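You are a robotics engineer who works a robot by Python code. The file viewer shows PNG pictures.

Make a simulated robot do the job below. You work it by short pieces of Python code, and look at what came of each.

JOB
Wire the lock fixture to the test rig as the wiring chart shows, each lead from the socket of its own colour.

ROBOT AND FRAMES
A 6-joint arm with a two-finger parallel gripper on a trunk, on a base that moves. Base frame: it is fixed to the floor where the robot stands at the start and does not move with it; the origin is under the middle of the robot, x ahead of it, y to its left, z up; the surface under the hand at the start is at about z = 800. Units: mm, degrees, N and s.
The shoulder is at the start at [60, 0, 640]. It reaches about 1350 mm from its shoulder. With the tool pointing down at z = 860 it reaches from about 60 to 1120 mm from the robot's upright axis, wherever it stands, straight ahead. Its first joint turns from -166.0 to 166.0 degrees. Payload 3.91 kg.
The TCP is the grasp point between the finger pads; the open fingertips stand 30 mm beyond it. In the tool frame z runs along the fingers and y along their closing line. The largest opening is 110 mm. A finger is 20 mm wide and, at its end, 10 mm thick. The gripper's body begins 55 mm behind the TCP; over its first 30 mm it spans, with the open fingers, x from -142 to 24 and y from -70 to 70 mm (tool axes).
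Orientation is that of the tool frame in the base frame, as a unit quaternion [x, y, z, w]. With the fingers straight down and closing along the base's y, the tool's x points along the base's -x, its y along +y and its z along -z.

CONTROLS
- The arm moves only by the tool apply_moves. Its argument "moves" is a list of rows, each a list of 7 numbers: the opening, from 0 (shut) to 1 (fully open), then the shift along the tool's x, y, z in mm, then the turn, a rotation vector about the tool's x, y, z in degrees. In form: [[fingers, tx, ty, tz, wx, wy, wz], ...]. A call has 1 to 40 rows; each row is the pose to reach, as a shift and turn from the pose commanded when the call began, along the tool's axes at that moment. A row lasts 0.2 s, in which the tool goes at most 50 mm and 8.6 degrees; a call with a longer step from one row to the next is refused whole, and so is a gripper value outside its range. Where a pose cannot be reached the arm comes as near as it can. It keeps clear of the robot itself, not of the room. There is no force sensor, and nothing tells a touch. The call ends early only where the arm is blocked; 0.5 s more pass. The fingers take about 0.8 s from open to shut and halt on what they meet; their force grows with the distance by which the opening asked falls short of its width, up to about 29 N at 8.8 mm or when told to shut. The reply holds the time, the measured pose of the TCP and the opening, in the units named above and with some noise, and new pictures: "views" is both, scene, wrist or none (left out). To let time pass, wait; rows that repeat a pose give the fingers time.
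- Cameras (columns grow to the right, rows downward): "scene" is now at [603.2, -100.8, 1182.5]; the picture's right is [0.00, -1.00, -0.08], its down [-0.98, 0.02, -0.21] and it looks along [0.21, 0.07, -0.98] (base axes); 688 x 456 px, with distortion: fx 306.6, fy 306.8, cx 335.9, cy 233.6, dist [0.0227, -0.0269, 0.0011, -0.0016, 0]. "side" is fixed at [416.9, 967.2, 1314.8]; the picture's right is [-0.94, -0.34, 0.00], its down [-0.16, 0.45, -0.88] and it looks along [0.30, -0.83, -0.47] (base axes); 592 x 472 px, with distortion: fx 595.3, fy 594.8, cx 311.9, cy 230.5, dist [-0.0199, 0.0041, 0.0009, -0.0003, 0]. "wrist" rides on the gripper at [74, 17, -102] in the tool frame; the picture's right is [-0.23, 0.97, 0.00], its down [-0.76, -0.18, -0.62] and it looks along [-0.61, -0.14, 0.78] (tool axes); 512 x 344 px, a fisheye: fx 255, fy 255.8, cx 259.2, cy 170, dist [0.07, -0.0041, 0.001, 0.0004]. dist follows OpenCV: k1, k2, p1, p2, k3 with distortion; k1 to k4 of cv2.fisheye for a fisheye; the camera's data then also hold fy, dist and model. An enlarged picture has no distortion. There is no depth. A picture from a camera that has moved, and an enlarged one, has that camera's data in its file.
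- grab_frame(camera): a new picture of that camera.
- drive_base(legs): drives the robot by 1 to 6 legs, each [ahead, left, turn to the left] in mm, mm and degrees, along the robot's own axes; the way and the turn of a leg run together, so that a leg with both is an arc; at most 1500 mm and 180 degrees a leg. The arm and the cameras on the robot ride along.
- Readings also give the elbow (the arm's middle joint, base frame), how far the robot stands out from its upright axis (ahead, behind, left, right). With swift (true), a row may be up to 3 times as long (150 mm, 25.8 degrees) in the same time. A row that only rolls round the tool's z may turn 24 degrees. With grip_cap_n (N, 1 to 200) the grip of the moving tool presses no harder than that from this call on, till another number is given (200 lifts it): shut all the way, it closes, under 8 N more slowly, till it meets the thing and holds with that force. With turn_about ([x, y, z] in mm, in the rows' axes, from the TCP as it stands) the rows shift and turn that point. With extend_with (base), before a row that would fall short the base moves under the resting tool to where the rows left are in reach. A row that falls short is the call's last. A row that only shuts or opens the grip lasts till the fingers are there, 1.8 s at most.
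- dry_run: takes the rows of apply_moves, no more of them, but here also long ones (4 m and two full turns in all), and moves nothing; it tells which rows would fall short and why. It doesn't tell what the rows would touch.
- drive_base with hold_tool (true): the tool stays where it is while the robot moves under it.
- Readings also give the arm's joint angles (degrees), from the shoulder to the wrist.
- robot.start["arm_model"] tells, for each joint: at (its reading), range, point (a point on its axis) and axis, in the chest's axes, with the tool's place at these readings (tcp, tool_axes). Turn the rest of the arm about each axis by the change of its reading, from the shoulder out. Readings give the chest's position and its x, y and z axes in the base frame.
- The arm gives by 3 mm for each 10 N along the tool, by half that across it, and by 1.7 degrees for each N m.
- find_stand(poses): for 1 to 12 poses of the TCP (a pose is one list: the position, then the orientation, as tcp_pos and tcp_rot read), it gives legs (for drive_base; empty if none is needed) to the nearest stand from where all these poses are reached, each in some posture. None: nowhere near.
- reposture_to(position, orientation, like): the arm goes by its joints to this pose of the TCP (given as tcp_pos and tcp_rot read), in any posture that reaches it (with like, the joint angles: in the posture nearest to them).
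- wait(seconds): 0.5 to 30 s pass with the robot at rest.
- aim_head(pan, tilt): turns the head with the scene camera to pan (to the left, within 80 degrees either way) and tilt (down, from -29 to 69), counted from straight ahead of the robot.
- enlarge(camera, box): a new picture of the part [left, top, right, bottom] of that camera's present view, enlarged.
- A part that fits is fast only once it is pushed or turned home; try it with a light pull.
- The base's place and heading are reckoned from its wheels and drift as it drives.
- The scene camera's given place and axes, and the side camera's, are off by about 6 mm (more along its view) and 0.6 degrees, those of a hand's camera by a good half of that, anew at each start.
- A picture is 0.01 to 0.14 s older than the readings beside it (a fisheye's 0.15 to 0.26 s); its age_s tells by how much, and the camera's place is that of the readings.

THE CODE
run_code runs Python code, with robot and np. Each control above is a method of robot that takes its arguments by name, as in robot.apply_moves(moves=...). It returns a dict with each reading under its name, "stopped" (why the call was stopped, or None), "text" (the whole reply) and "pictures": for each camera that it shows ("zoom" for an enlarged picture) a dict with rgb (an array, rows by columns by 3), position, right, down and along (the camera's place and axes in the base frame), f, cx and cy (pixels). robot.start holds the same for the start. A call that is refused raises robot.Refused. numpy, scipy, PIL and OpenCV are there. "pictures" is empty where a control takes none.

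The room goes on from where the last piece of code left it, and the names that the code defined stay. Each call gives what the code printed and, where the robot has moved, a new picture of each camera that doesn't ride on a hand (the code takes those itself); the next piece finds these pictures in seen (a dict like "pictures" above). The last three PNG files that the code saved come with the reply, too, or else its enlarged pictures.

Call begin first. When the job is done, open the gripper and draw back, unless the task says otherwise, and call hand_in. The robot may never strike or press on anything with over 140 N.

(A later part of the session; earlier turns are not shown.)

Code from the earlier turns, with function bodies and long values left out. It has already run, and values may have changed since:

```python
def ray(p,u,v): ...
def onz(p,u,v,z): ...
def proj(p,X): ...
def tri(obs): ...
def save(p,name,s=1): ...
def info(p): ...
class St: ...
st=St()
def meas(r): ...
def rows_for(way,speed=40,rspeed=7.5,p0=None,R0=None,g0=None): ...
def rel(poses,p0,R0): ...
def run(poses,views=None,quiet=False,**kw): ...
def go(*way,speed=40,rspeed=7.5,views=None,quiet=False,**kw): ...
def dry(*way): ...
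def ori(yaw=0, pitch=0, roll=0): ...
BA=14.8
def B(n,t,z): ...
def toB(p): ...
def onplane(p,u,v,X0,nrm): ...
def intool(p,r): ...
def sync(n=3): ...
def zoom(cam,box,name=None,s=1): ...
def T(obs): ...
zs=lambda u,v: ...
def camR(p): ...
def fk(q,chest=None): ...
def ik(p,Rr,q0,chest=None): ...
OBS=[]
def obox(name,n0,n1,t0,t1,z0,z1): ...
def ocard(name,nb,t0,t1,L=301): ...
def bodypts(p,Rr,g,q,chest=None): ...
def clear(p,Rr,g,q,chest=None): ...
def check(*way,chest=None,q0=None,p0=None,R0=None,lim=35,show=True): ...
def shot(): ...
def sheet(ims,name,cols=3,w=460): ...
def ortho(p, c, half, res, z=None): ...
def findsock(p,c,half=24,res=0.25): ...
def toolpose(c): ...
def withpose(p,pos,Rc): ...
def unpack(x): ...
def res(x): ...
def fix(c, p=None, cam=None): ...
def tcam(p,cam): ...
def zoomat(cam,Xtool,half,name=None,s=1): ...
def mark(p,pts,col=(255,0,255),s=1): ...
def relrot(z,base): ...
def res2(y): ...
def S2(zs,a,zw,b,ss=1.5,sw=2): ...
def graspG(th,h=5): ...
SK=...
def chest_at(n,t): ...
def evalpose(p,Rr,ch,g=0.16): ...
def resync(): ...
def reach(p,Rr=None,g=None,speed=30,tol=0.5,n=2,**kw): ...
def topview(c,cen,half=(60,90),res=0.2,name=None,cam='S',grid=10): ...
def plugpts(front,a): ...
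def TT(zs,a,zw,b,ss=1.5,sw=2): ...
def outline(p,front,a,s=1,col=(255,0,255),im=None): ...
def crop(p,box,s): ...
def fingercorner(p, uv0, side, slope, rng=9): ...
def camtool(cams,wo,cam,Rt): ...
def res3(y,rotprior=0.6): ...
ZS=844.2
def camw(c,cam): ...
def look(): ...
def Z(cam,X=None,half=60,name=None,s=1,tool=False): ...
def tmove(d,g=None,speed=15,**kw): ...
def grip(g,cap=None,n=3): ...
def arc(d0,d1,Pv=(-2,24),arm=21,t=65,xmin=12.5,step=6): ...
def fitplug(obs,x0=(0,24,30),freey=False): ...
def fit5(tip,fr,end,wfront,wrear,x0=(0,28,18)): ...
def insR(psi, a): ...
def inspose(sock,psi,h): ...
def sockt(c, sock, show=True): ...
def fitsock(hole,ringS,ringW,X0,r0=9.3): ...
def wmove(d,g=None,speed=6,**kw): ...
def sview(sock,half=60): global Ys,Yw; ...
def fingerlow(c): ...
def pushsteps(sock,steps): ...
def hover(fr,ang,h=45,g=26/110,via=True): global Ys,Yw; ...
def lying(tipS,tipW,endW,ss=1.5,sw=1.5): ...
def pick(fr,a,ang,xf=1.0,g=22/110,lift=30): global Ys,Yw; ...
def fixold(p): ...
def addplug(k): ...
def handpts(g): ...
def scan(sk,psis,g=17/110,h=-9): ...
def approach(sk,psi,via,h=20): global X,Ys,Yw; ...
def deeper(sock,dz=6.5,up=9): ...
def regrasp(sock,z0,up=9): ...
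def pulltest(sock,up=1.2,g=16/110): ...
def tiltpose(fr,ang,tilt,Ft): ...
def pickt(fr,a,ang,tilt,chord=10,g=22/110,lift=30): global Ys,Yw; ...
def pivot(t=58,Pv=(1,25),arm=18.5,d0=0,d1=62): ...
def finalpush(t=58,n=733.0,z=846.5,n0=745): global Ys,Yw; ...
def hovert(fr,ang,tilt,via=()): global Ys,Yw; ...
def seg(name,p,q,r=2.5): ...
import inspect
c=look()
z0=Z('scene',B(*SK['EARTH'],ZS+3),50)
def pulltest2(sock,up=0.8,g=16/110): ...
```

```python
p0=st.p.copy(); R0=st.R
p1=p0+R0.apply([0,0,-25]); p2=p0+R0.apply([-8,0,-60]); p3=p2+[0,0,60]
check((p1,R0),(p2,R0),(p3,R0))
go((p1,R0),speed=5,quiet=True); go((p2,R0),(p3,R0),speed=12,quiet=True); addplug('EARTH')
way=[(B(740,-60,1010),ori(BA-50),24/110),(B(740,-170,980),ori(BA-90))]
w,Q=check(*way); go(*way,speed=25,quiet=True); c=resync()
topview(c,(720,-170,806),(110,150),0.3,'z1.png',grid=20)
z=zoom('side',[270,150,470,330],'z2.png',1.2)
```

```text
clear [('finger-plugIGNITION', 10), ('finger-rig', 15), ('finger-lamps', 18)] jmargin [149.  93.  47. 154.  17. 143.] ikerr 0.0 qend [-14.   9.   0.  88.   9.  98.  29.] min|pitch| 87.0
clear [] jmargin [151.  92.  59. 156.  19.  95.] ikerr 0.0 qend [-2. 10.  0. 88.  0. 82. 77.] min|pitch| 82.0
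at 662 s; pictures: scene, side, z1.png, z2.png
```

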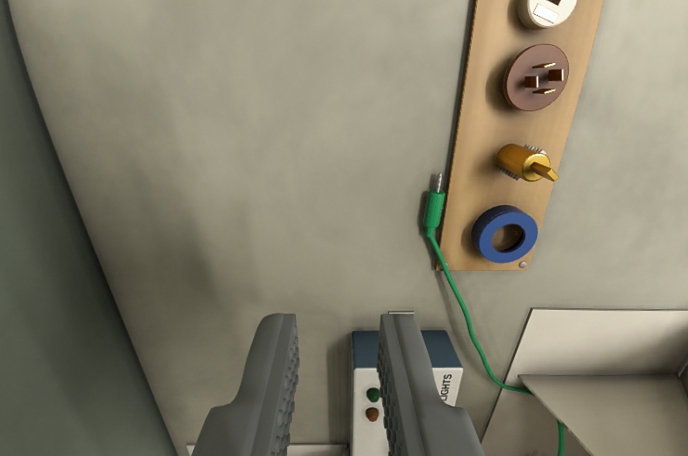

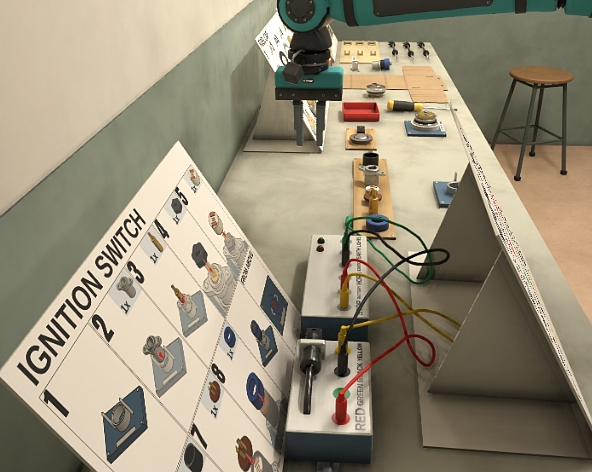

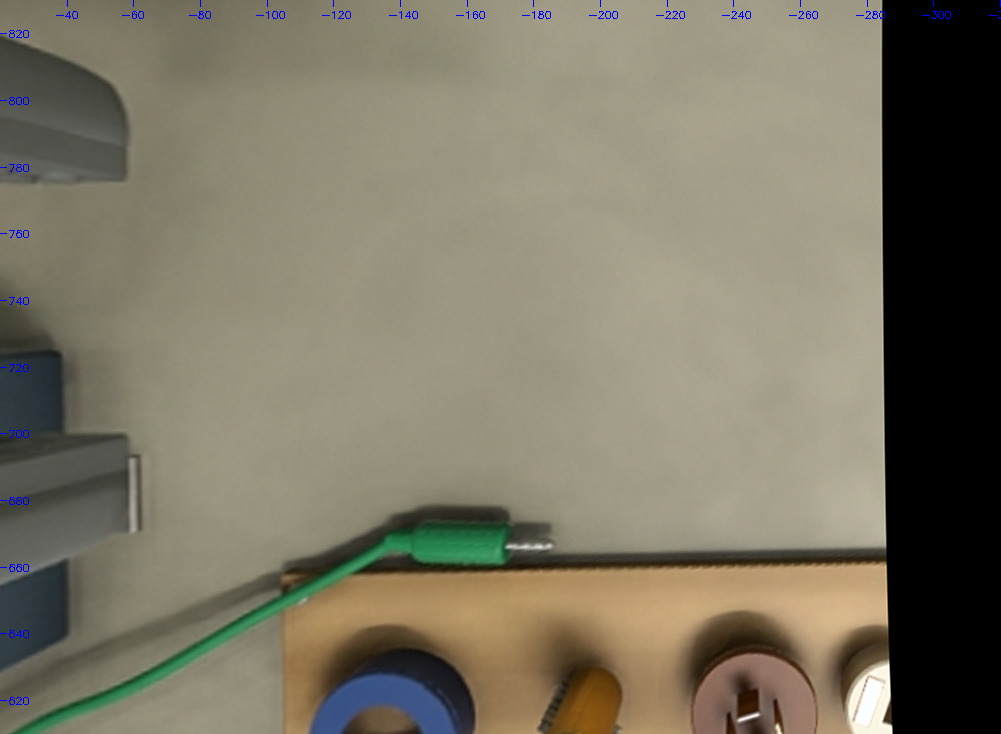

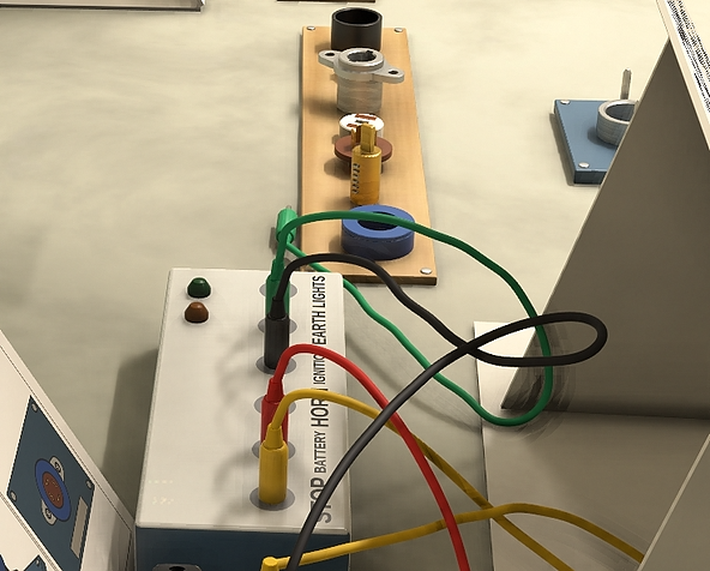

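```python
way=[(B(660,-100,950),ori(BA-63),20/110),(B(640,-84,905),ori(BA-63))]
w,Q=check(*way,(B(637,-80,838),ori(BA-63)))
go(*way,speed=20,quiet=True); c=resync()
Ys=Z('scene',B(640,-88,812),130,'z2.png',1.5); Yw=Z('wrist',B(645,-100,812),90,'z3.png',1.5)
```

```text
clear [('forearm-chart', -12), ('finger-board', 2), ('finger-bench', 8), ('head-parts', 9), ('finger-parts', 13), ('finger-rig', 27), ('body-parts', 33)] jmargin [155.  84.  34. 164.  34.  99.] ikerr 0.0 qend [ -9.   2.   0. 113.   0.  65.  57.] min|pitch| 65.0
at 665 s; pictures: scene, side, z2.png, z3.png
```

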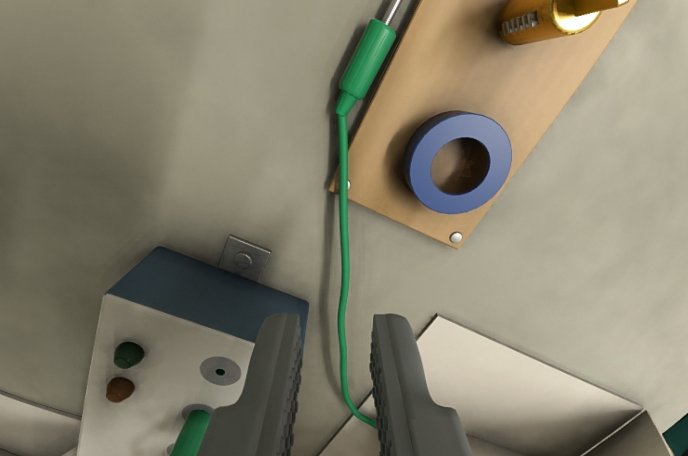

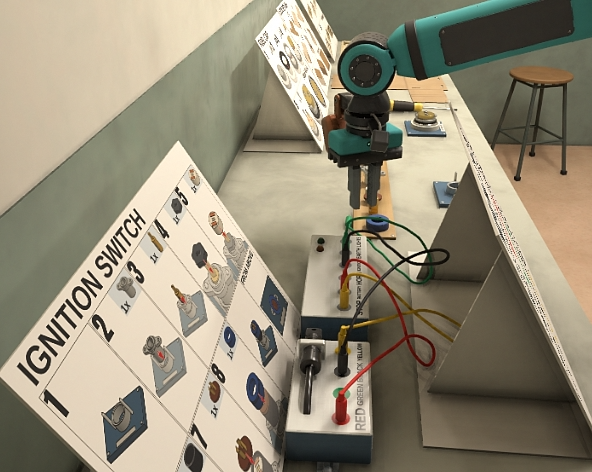

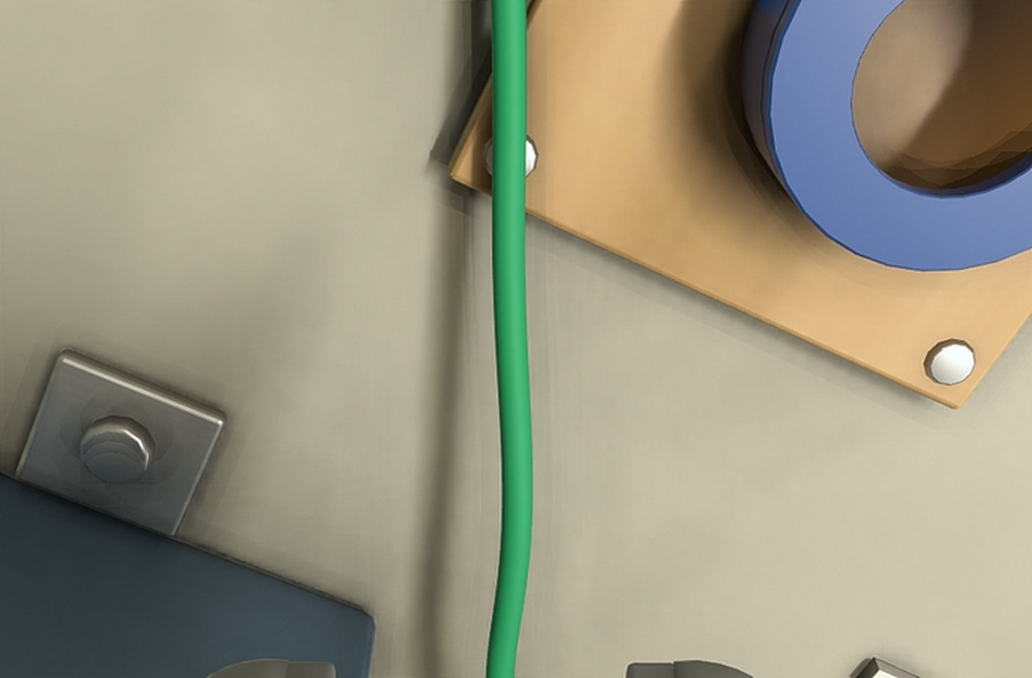

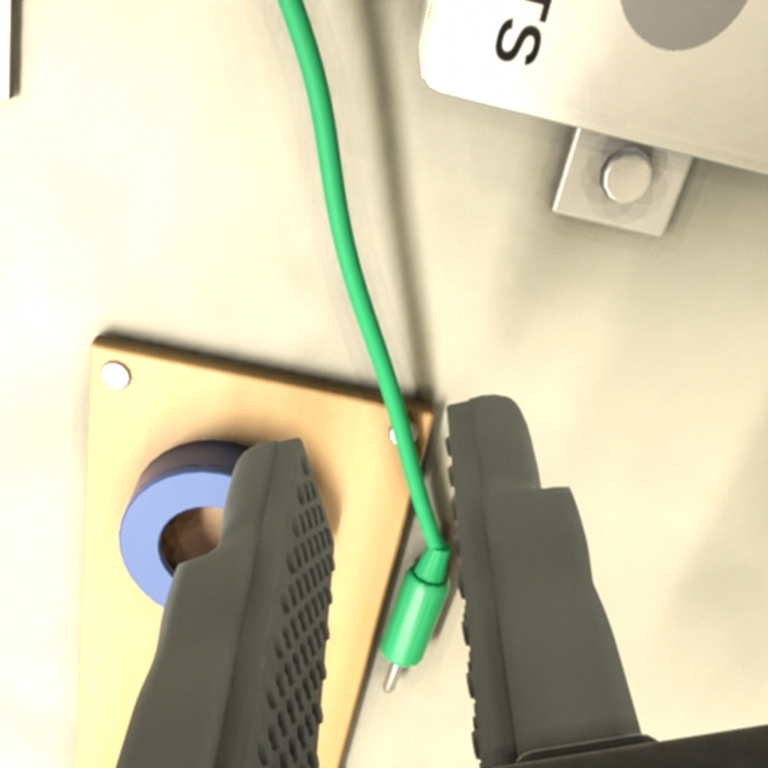

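```python
check((st.p+[0,0,0.1],st.R))
# board corner and screw
print('corner',[ (toB(x[0]),x[1]) for x in [tri([(Ys,957/1.5,406/1.5),(Yw,95/1.5,343/1.5)]),tri([(Ys,451/1.5,177/1.5),(Yw,432/1.5,414/1.5)]),tri([(Ys,950/1.5,362/1.5),(Yw,116/1.5,375/1.5)])]])
def gmask(im):
    im=im.astype(int); return (im[...,1]-im[...,0]>45)&(im[...,1]-im[...,2]>15)
ms=gmask(Ys['rgb']); mw=gmask(Yw['rgb'])
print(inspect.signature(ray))
# cable centre lines
cs=[(np.where(ms[v])[0].mean(),v) for v in range(10,450,30) if ms[v].any()]
cw=[(np.where(mw[v])[0].mean(),v) for v in range(0,362,2) if mw[v].any()]
for u,v in cs:
    best=min(((tri([(Ys,u,v),(Yw,a,b)])) for a,b in cw),key=lambda x:sum(x[1]))
    print(round(u),v,toB(best[0]),best[1])
```

```text
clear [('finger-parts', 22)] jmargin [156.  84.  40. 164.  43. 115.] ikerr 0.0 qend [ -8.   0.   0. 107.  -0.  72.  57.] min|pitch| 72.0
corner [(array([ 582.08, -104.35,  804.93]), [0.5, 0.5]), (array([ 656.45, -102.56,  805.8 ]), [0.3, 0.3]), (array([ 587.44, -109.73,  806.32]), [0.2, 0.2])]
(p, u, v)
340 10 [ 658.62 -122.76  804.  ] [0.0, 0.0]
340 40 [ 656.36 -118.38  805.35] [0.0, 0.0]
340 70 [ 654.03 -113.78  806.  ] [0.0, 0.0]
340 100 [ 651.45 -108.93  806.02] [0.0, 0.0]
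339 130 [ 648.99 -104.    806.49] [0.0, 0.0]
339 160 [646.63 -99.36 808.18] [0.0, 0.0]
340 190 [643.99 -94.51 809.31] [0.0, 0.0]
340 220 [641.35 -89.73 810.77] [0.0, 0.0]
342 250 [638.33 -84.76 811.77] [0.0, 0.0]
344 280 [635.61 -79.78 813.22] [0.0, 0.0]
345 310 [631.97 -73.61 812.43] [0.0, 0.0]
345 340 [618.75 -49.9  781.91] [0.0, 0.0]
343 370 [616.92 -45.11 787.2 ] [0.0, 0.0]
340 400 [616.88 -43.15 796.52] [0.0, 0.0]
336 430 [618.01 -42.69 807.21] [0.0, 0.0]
at 665 s; pictures: none, as the robot has not moved
```

```python
OBS[:]=[o for o in OBS if o[0] not in ('board','parts')]
obox('board',582,661,-486,-102,800,805.7); obox('ring',592,638,-161,-115,805,828); obox('brass',598,624,-208,-180,805,862); obox('parts2',594,636,-300,-225,805,835); obox('parts3',592,655,-462,-310,805,860)
Rg=ori(BA-93)
way=[(B(660,-130,915),ori(BA-78),20/110),(B(667,-158,876),Rg)]
w,Q=check(*way); assert min(list(w.values())+[99])>8
go(*way,speed=15,quiet=True); c=resync()
check((B(667,-158,837),Rg),(B(692,-158,837),Rg),(B(692,-158,832),Rg))
Ys=Z('scene',B(667,-158,806),100,'z2.png',1.5); Yw=Z('wrist',B(667,-158,806),60,'z3.png',1.5)
```

```text
clear [('finger-ring', 21), ('finger-brass', 23)] jmargin [157.  85.  41. 164.  41.  92.] ikerr 0.0 qend [ -2.   5.   0. 106.   0.  70.  80.] min|pitch| 70.0
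clear [('finger-board', 2), ('finger-bench', 2), ('finger-ring', 5), ('finger-brass', 18), ('head-brass', 24), ('body-brass', 25), ('forearm-chart', 34)] jmargin [162.  89.  38. 164.  47.  92.] ikerr 0.0 qend [ -2.   8.   0. 106.   0.  66.  80.] min|pitch| 66.0
at 668 s; pictures: scene, side, z2.png, z3.png
```

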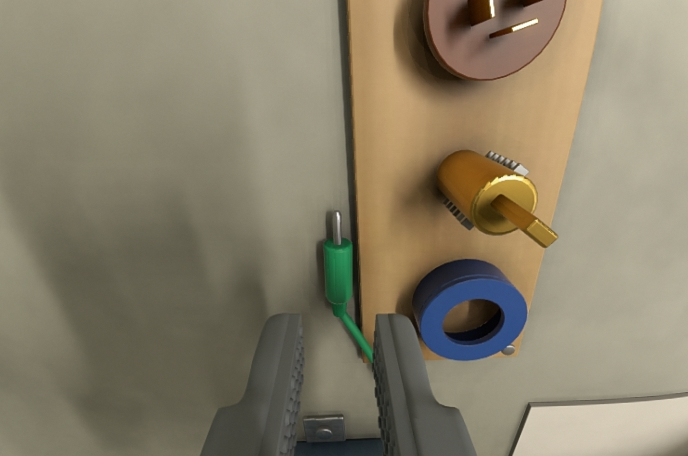

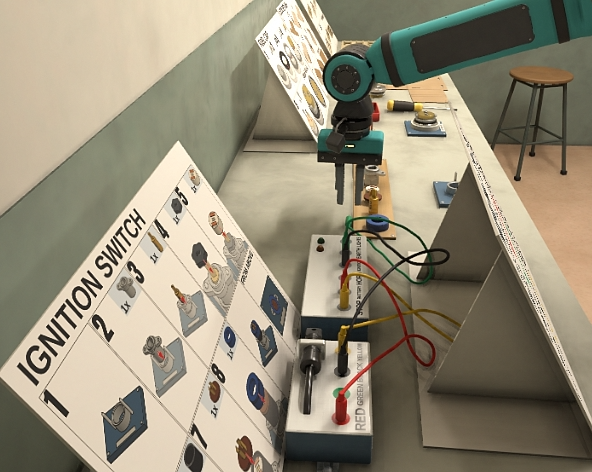

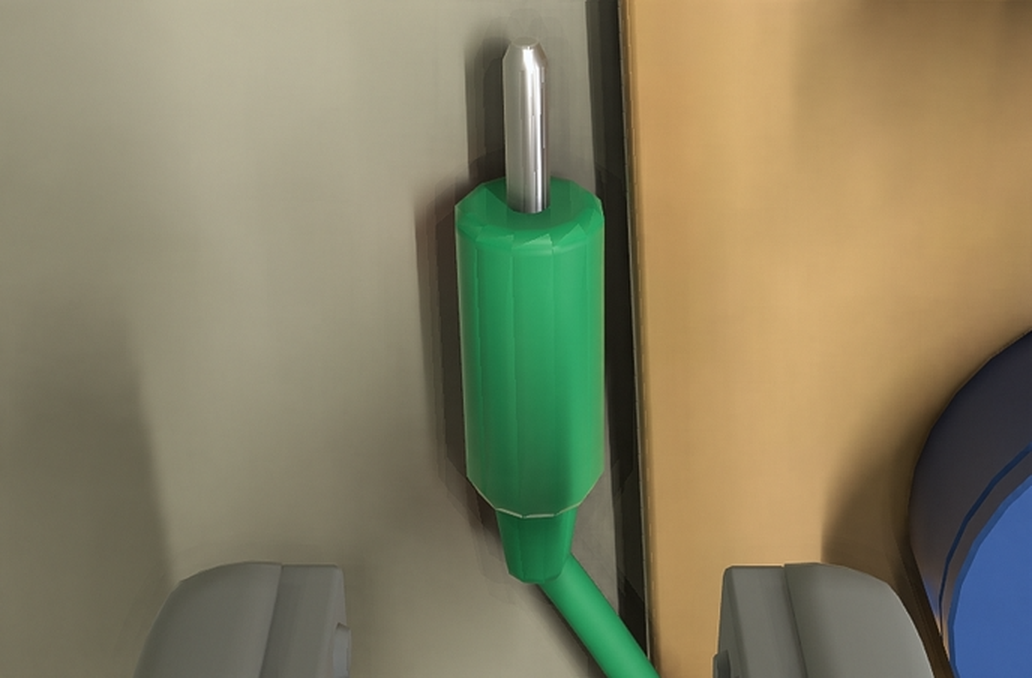

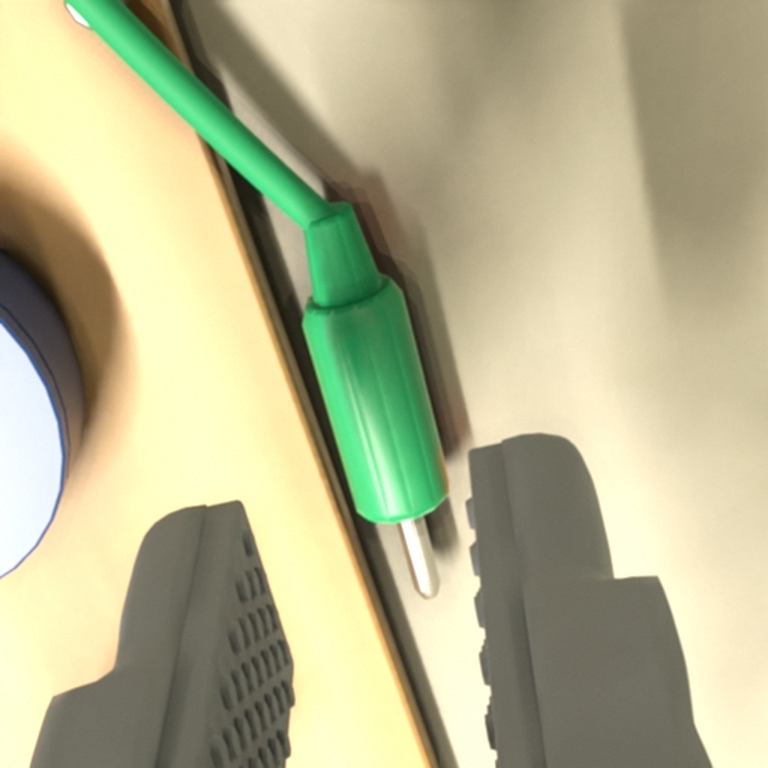

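```python
fr,a,ang=lying((526,44),(428,594),(329,213))
for u,v in ((625,100),(650,600)): print('board edge',toB(onz(Ys,u/1.5,v/1.5,805.5)))
print('ring edge',toB(onz(Ys,911/1.5,500/1.5,808)))
mid=fr-12*a; nm,tm,_=toB(mid); print(nm,tm)
Rg=ori(BA+ang)
go((B(nm+1.5,tm,850),Rg,21/110),speed=8,quiet=True); resync()
c=reach(B(nm+1.5,tm,837.0),Rg,speed=4,n=1)
a_=Z('scene',[0,0,25],110,tool=True); b_=Z('wrist',[0,0,25],60,tool=True)
sheet([a_['rgb'],b_['rgb']],'z1.png',2,600)
```

```text
tip [ 665.53 -185.33  805.82] [0.1, 0.1] len 49.1 ang -92.2
board edge [ 658.12 -180.26  805.5 ]
board edge [ 656.79 -131.07  805.5 ]
ring edge [ 634.79 -143.3   808.  ]
666.5033039253591 -159.5475460255344
at [ 667.49 -159.22  836.38] err [-0.51  0.32 -0.62] grip 20.5
at 673 s; pictures: scene, side, z1.png
```

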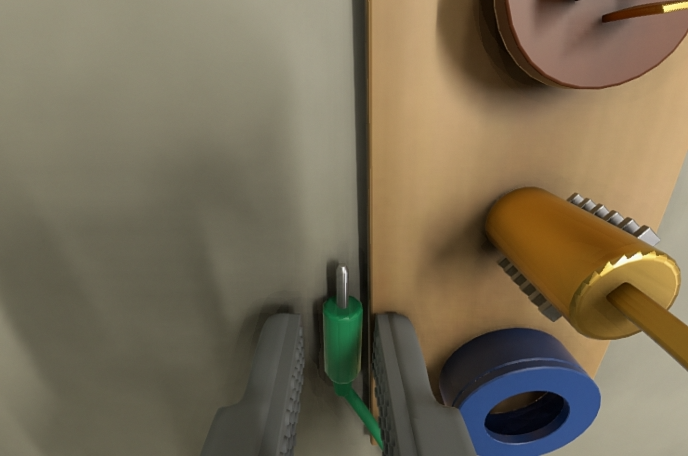

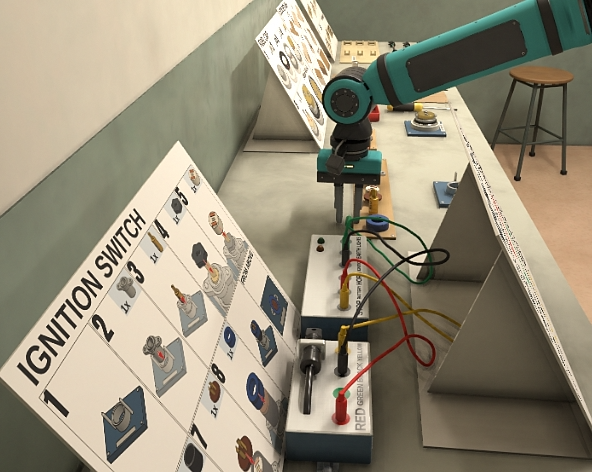

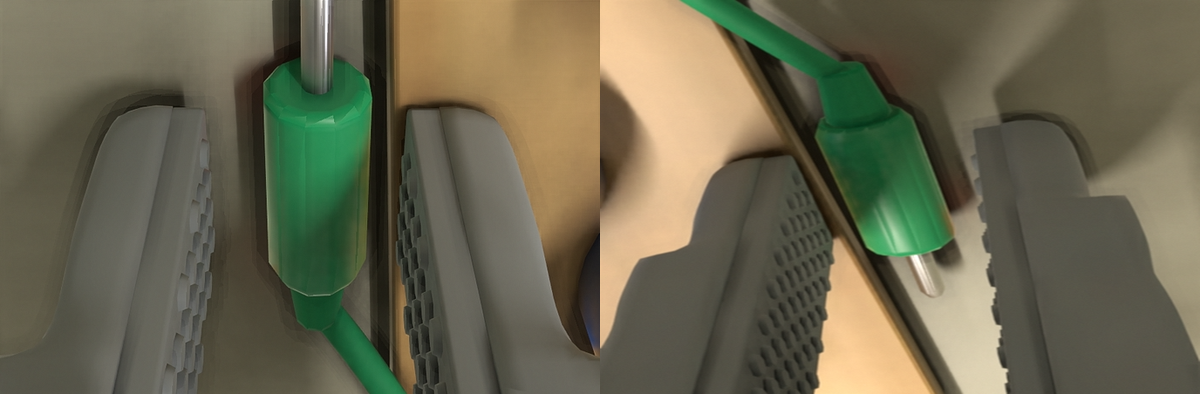

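```python
wmove(B(22,0,0),speed=3); c=look(); a_=Z('scene',[0,0,25],110,tool=True); print(toB(c['tp']))
save(a_,'z1.png')
```

```text
[ 690.21 -159.67  836.58]
at 676 s; pictures: scene, side, z1.png
```

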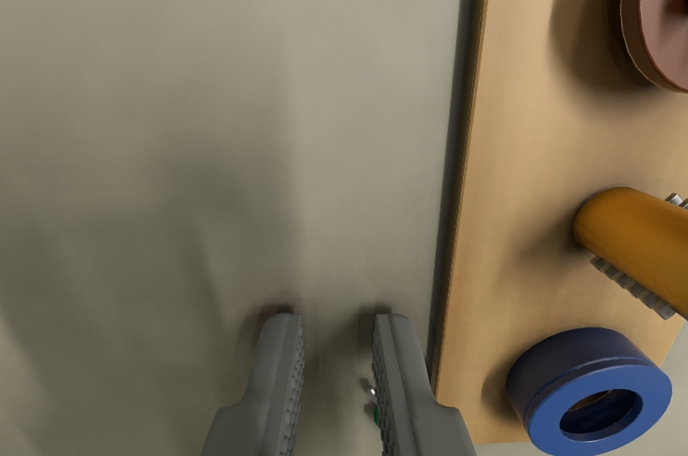

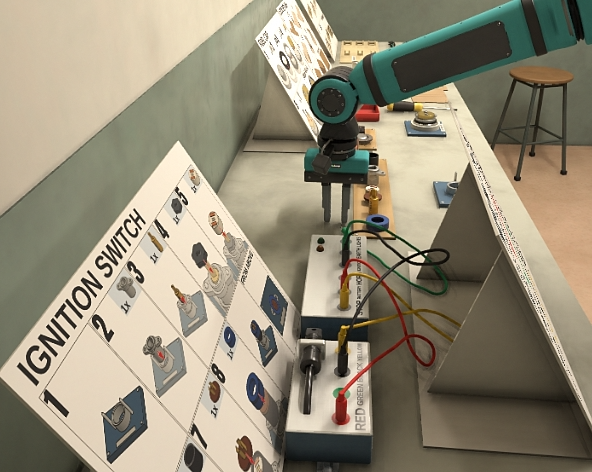

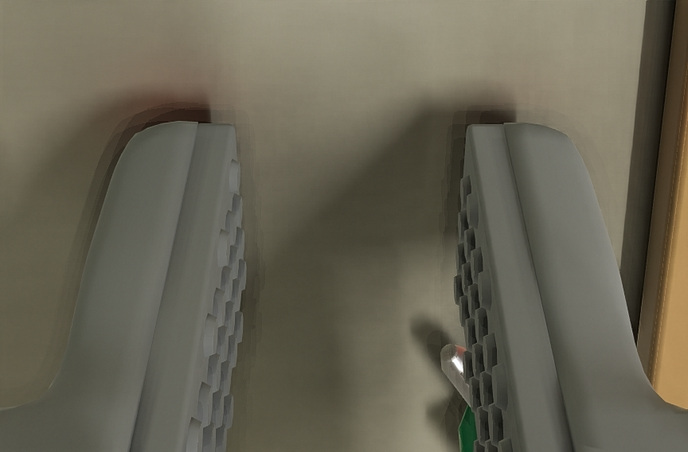

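```python
save(st.c['wrist'],'z3.png',1.6)
go((B(692,-158,900),None),speed=12,quiet=True); go((B(690,-130,925),None),speed=12,quiet=True); c=resync()
topview(c,(650,-90,806),(80,100),0.2,'z1.png',grid=10)
z=zoom('side',[300,180,480,330],'z2.png',1.2)
```

```text
at 679 s; pictures: scene, side, z3.png, z1.png, z2.png
```

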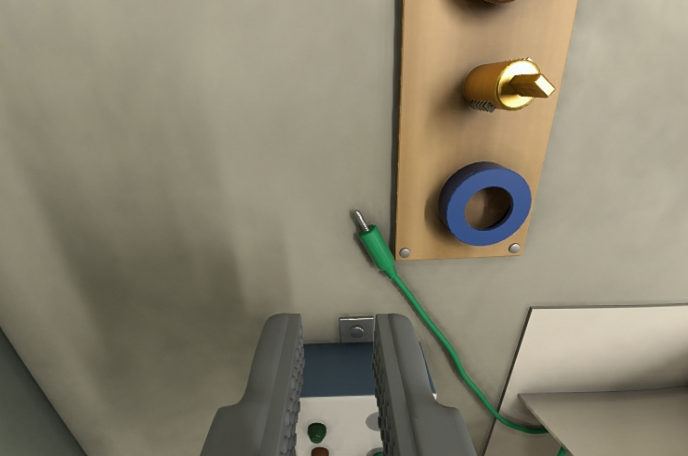

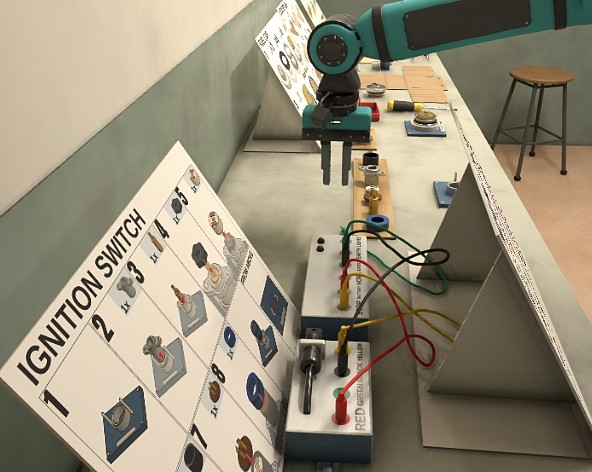

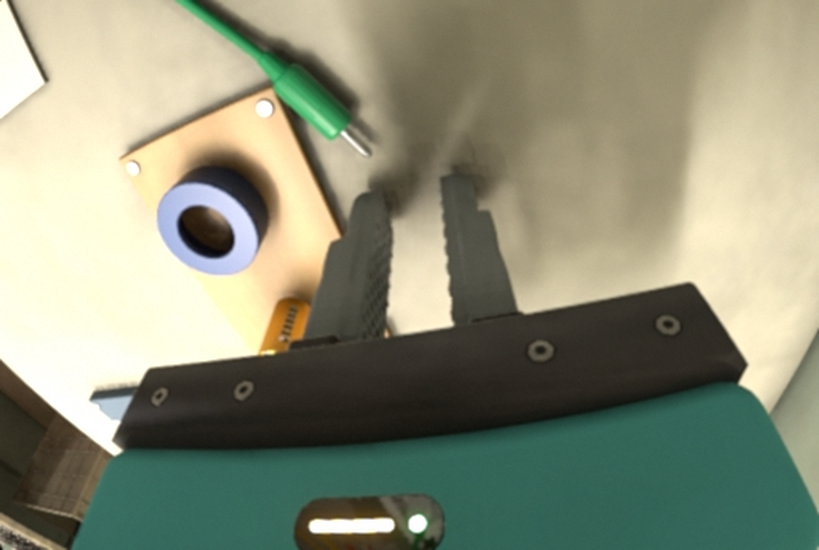

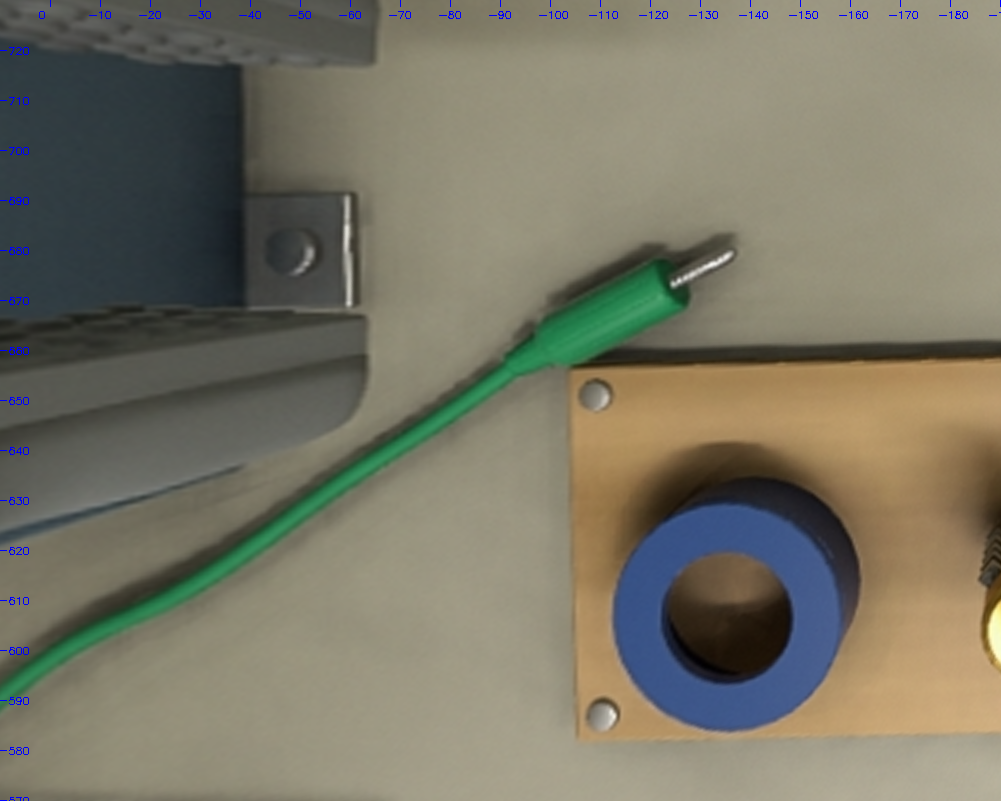

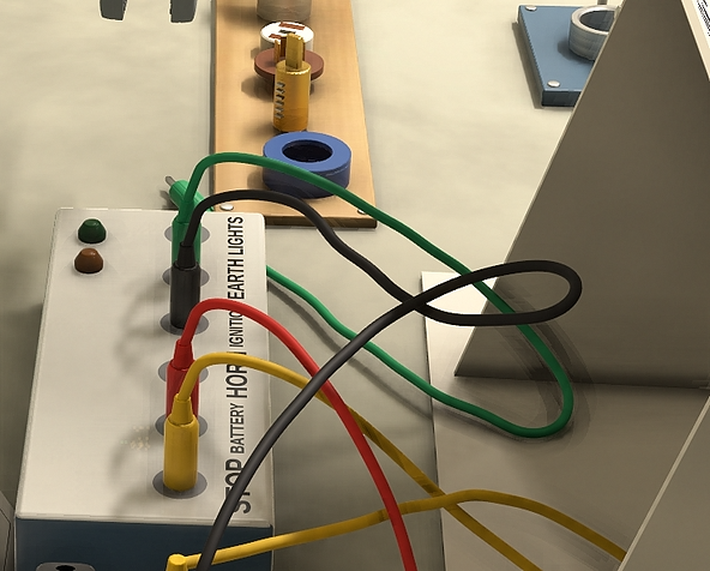

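```python
OBS[:]=[o for o in OBS if o[0] not in ('board',)]; obox('board',582,657.5,-486,-103,800,805.7)
c=hover(B(677,-131,806),-68,h=42,g=14/110,via=False)
check((B(679,-135,831.5),ori(BA-68),11/110))
```

```text
clear [('finger-ring', 24)] jmargin [159.  89.  41. 164.  41.  95.] ikerr 0.0 qend [ -5.   5.   0. 106.   0.  69.  58.] min|pitch| 69.0
clear [('finger-bench', 2), ('finger-board', 3), ('finger-ring', 18), ('forearm-chart', 19), ('body-brass', 24)] jmargin [160.  89.  39. 164.  47. 114.] ikerr 0.0 qend [ -4.   6.   0. 108.   0.  65.  57.] min|pitch| 65.0
at 681 s; pictures: scene, side, z2.png, z3.png
```

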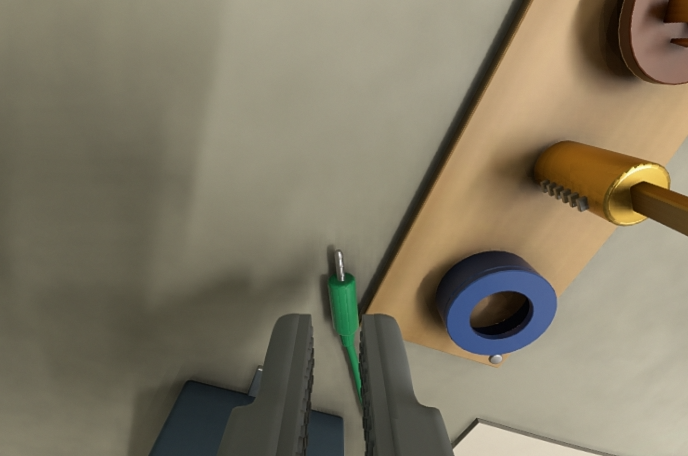

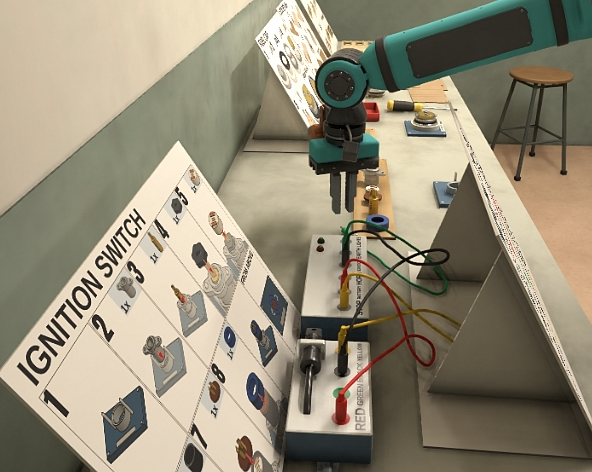

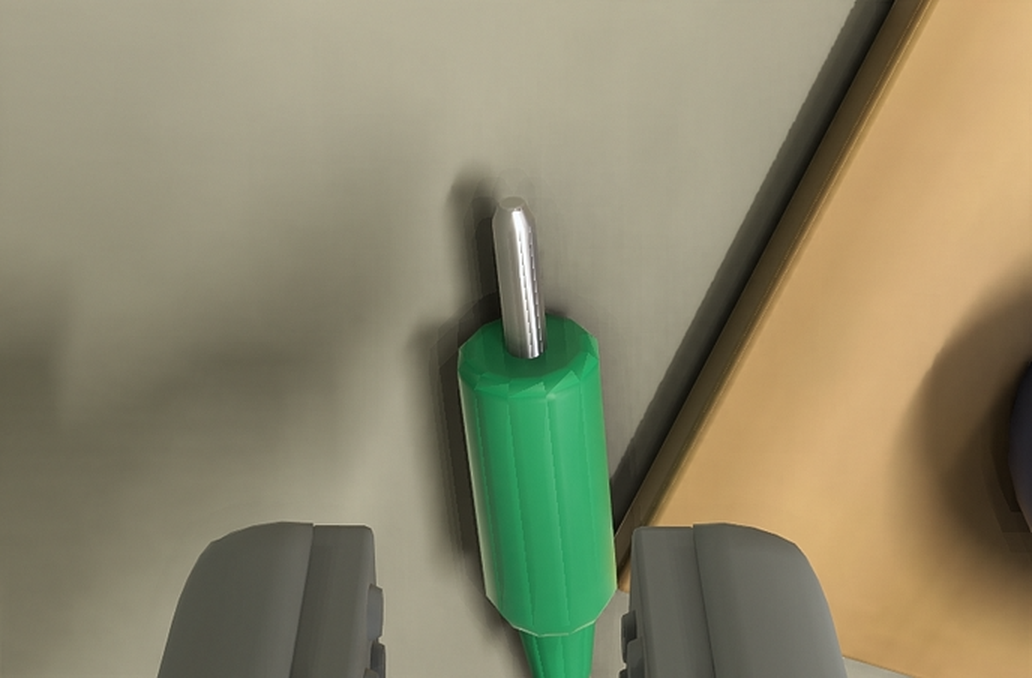

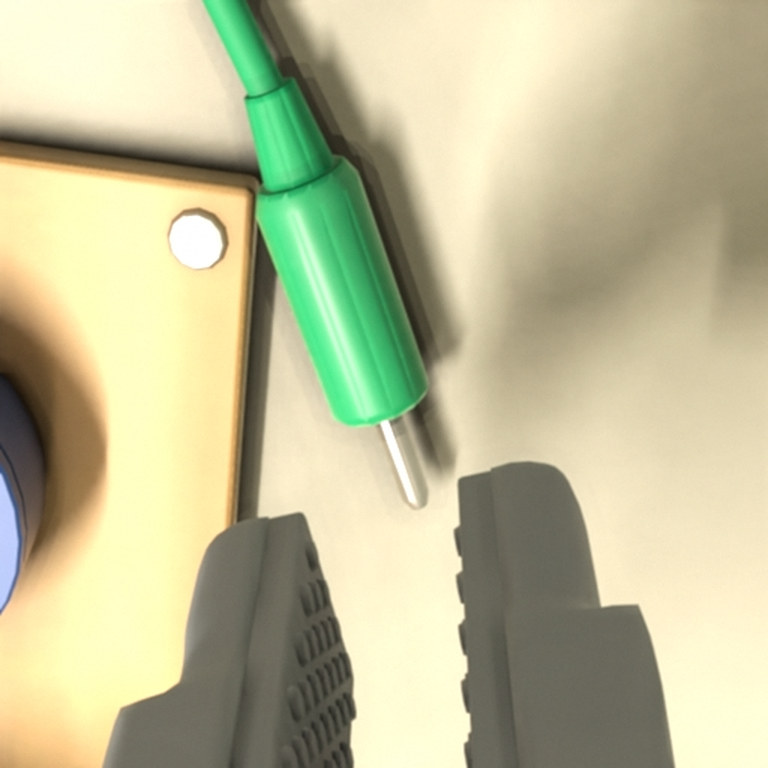

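```python
fr,a,ang=lying((512,203),(417,505),(269,84))
tg=fr+12*a; tg[2]=831.3; Rg=ori(BA+ang-3)
check((tg,Rg,11/110))
go((tg+[0,0,14],Rg,11/110),speed=8,quiet=True); resync()
c=reach(tg,Rg,speed=3,n=0)
a_=Z('scene',[0,0,25],80,tool=True); b_=Z('wrist',[5,0,25],50,tool=True)
sheet([a_['rgb'],b_['rgb']],'z1.png',2,600)
```

```text
tip [ 679.45 -136.55  805.63] [0.1, 0.1] len 49.8 ang -63.2
clear [('finger-bench', 2), ('finger-board', 3), ('finger-ring', 17), ('forearm-chart', 19), ('body-brass', 24)] jmargin [160.  89.  39. 164.  47. 115.] ikerr 0.0 qend [ -4.   6.   0. 108.   0.  65.  55.] min|pitch| 65.0
at [ 679.06 -135.3   832.11] err [ 0.42 -0.36  0.81] grip 11.0
at 685 s; pictures: scene, side, z1.png
```

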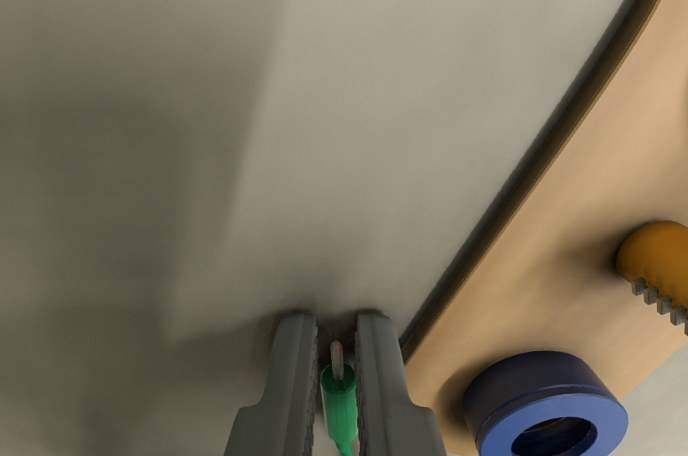

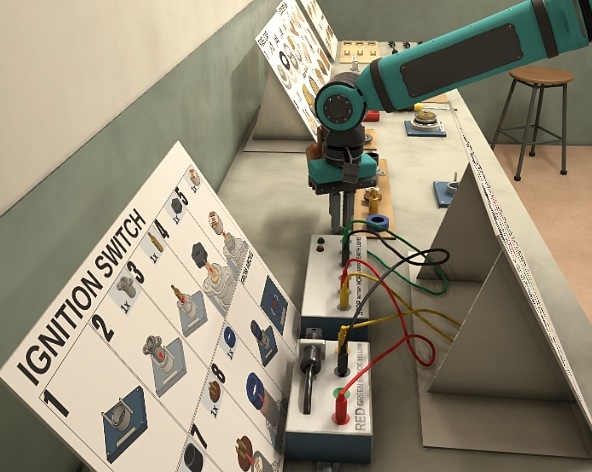

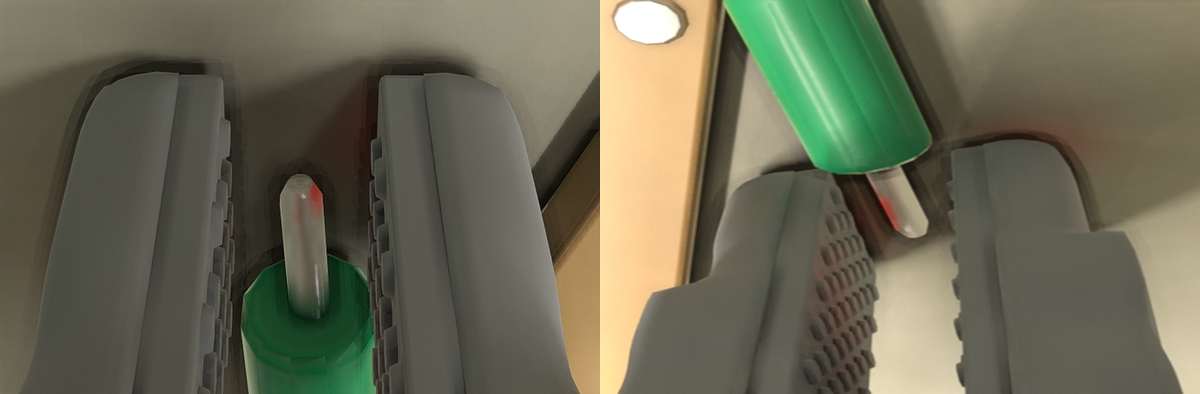

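```python
wmove([0,0,-1.0],speed=2)
grip(0,12,5); c=look(); a_=Z('scene',[0,0,25],80,tool=True)
wmove(B(14,-18,5),speed=4); c=look(); print(c['w']); b_=Z('scene',[0,0,25],80,tool=True); w_=Z('wrist',[12,0,25],60,tool=True)
sheet([a_['rgb'],b_['rgb'],w_['rgb']],'z1.png',3,450)
```

```text
grip 2.7
2.7
at 690 s; pictures: scene, side, z1.png
```

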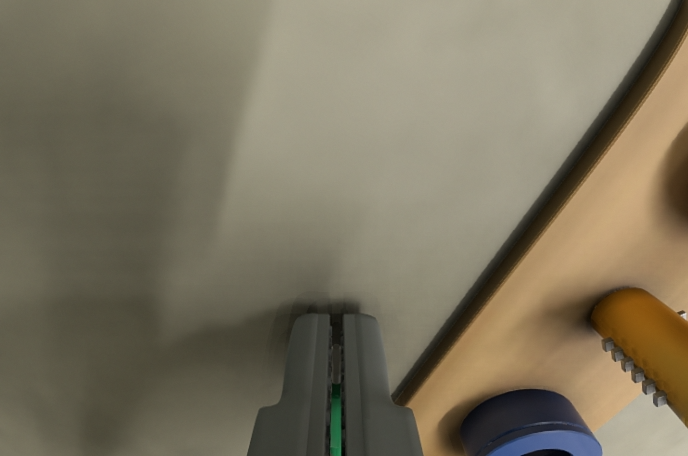

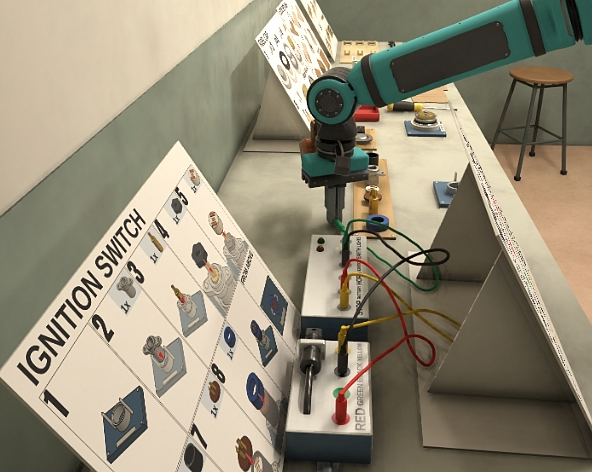

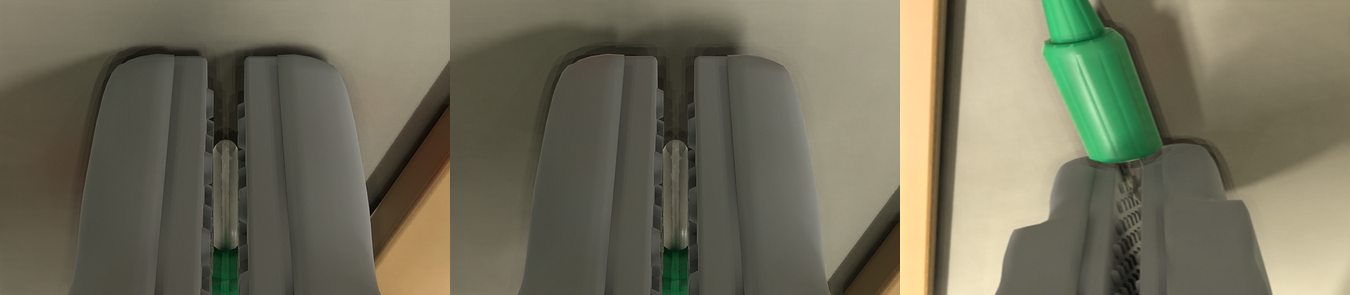

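```python
way=[(B(735,-205,838),ori(BA-60)),(B(785,-275,838),ori(BA-58))]
w,Q=check(*way)
go(*way,speed=10,quiet=True); c=resync(); print(c['w'])
z=zoom('side',[250,150,470,330],'z1.png',1.3); save(c['wrist'],'z2.png',1.6)
```

```text
clear [('finger-bench', 7), ('finger-board', 28), ('body-brass', 30)] jmargin [159.  93.  43. 164.  45. 121.] ikerr 0.0 qend [ 5. 19.  0. 90.  0. 70. 38.] min|pitch| 66.0
2.7
at 694 s; pictures: scene, side, z1.png, z2.png
```

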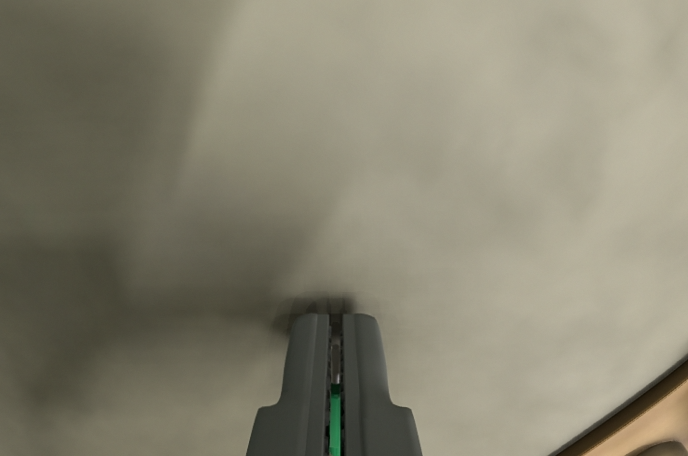

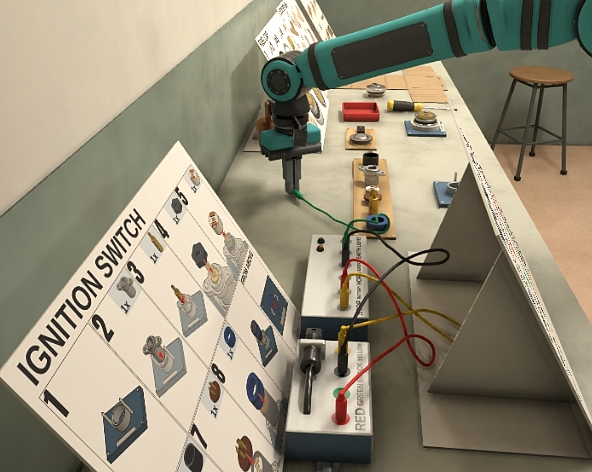

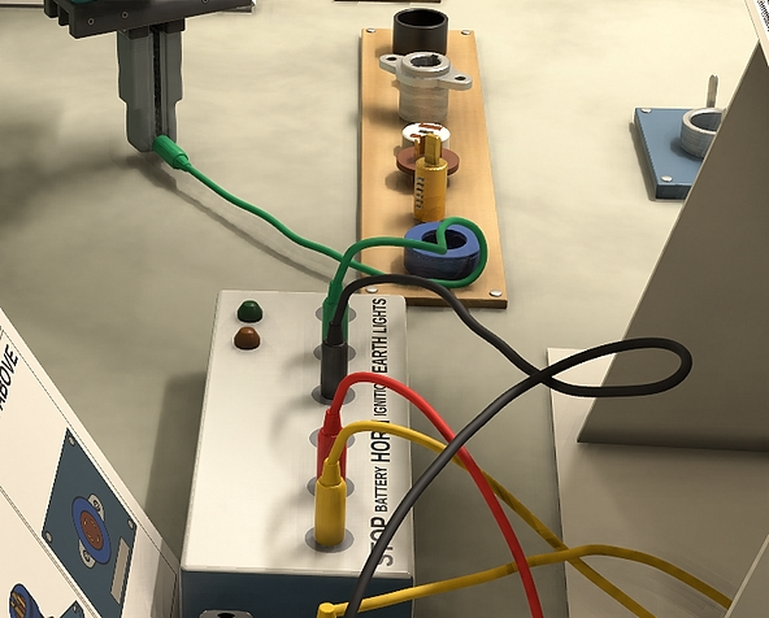

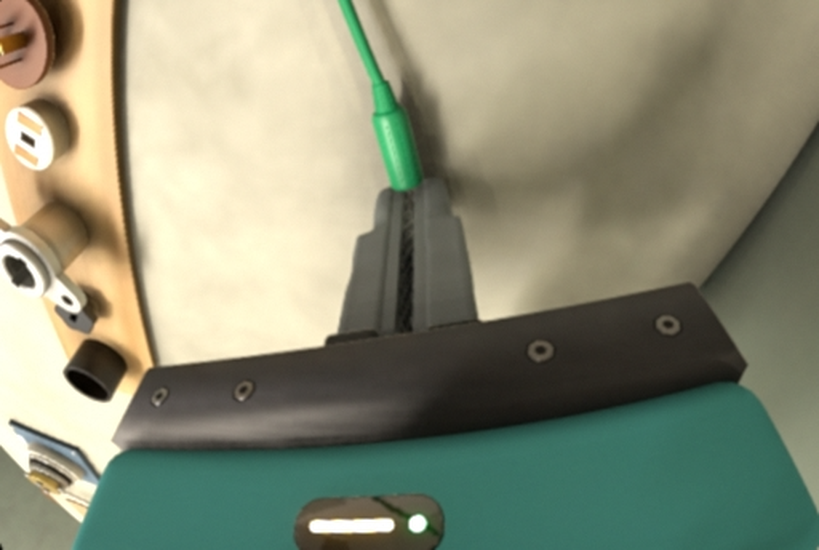

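```python
go((B(772,-250,834),ori(BA-60)),(B(770,-246,831.3),ori(BA-60)),speed=5,quiet=True); c=resync(); print(toB(c['tp']))
grip(22/110,n=4); c=look(); save(c['wrist'],'z2.png',1.6)
robot.wait(seconds=1.0); c=look(); save(c['wrist'],'z3.png',1.6)
```

```text
[ 770.11 -245.23  831.14]
grip 22.5
at 700 s; pictures: scene, side, z2.png, z3.png
```

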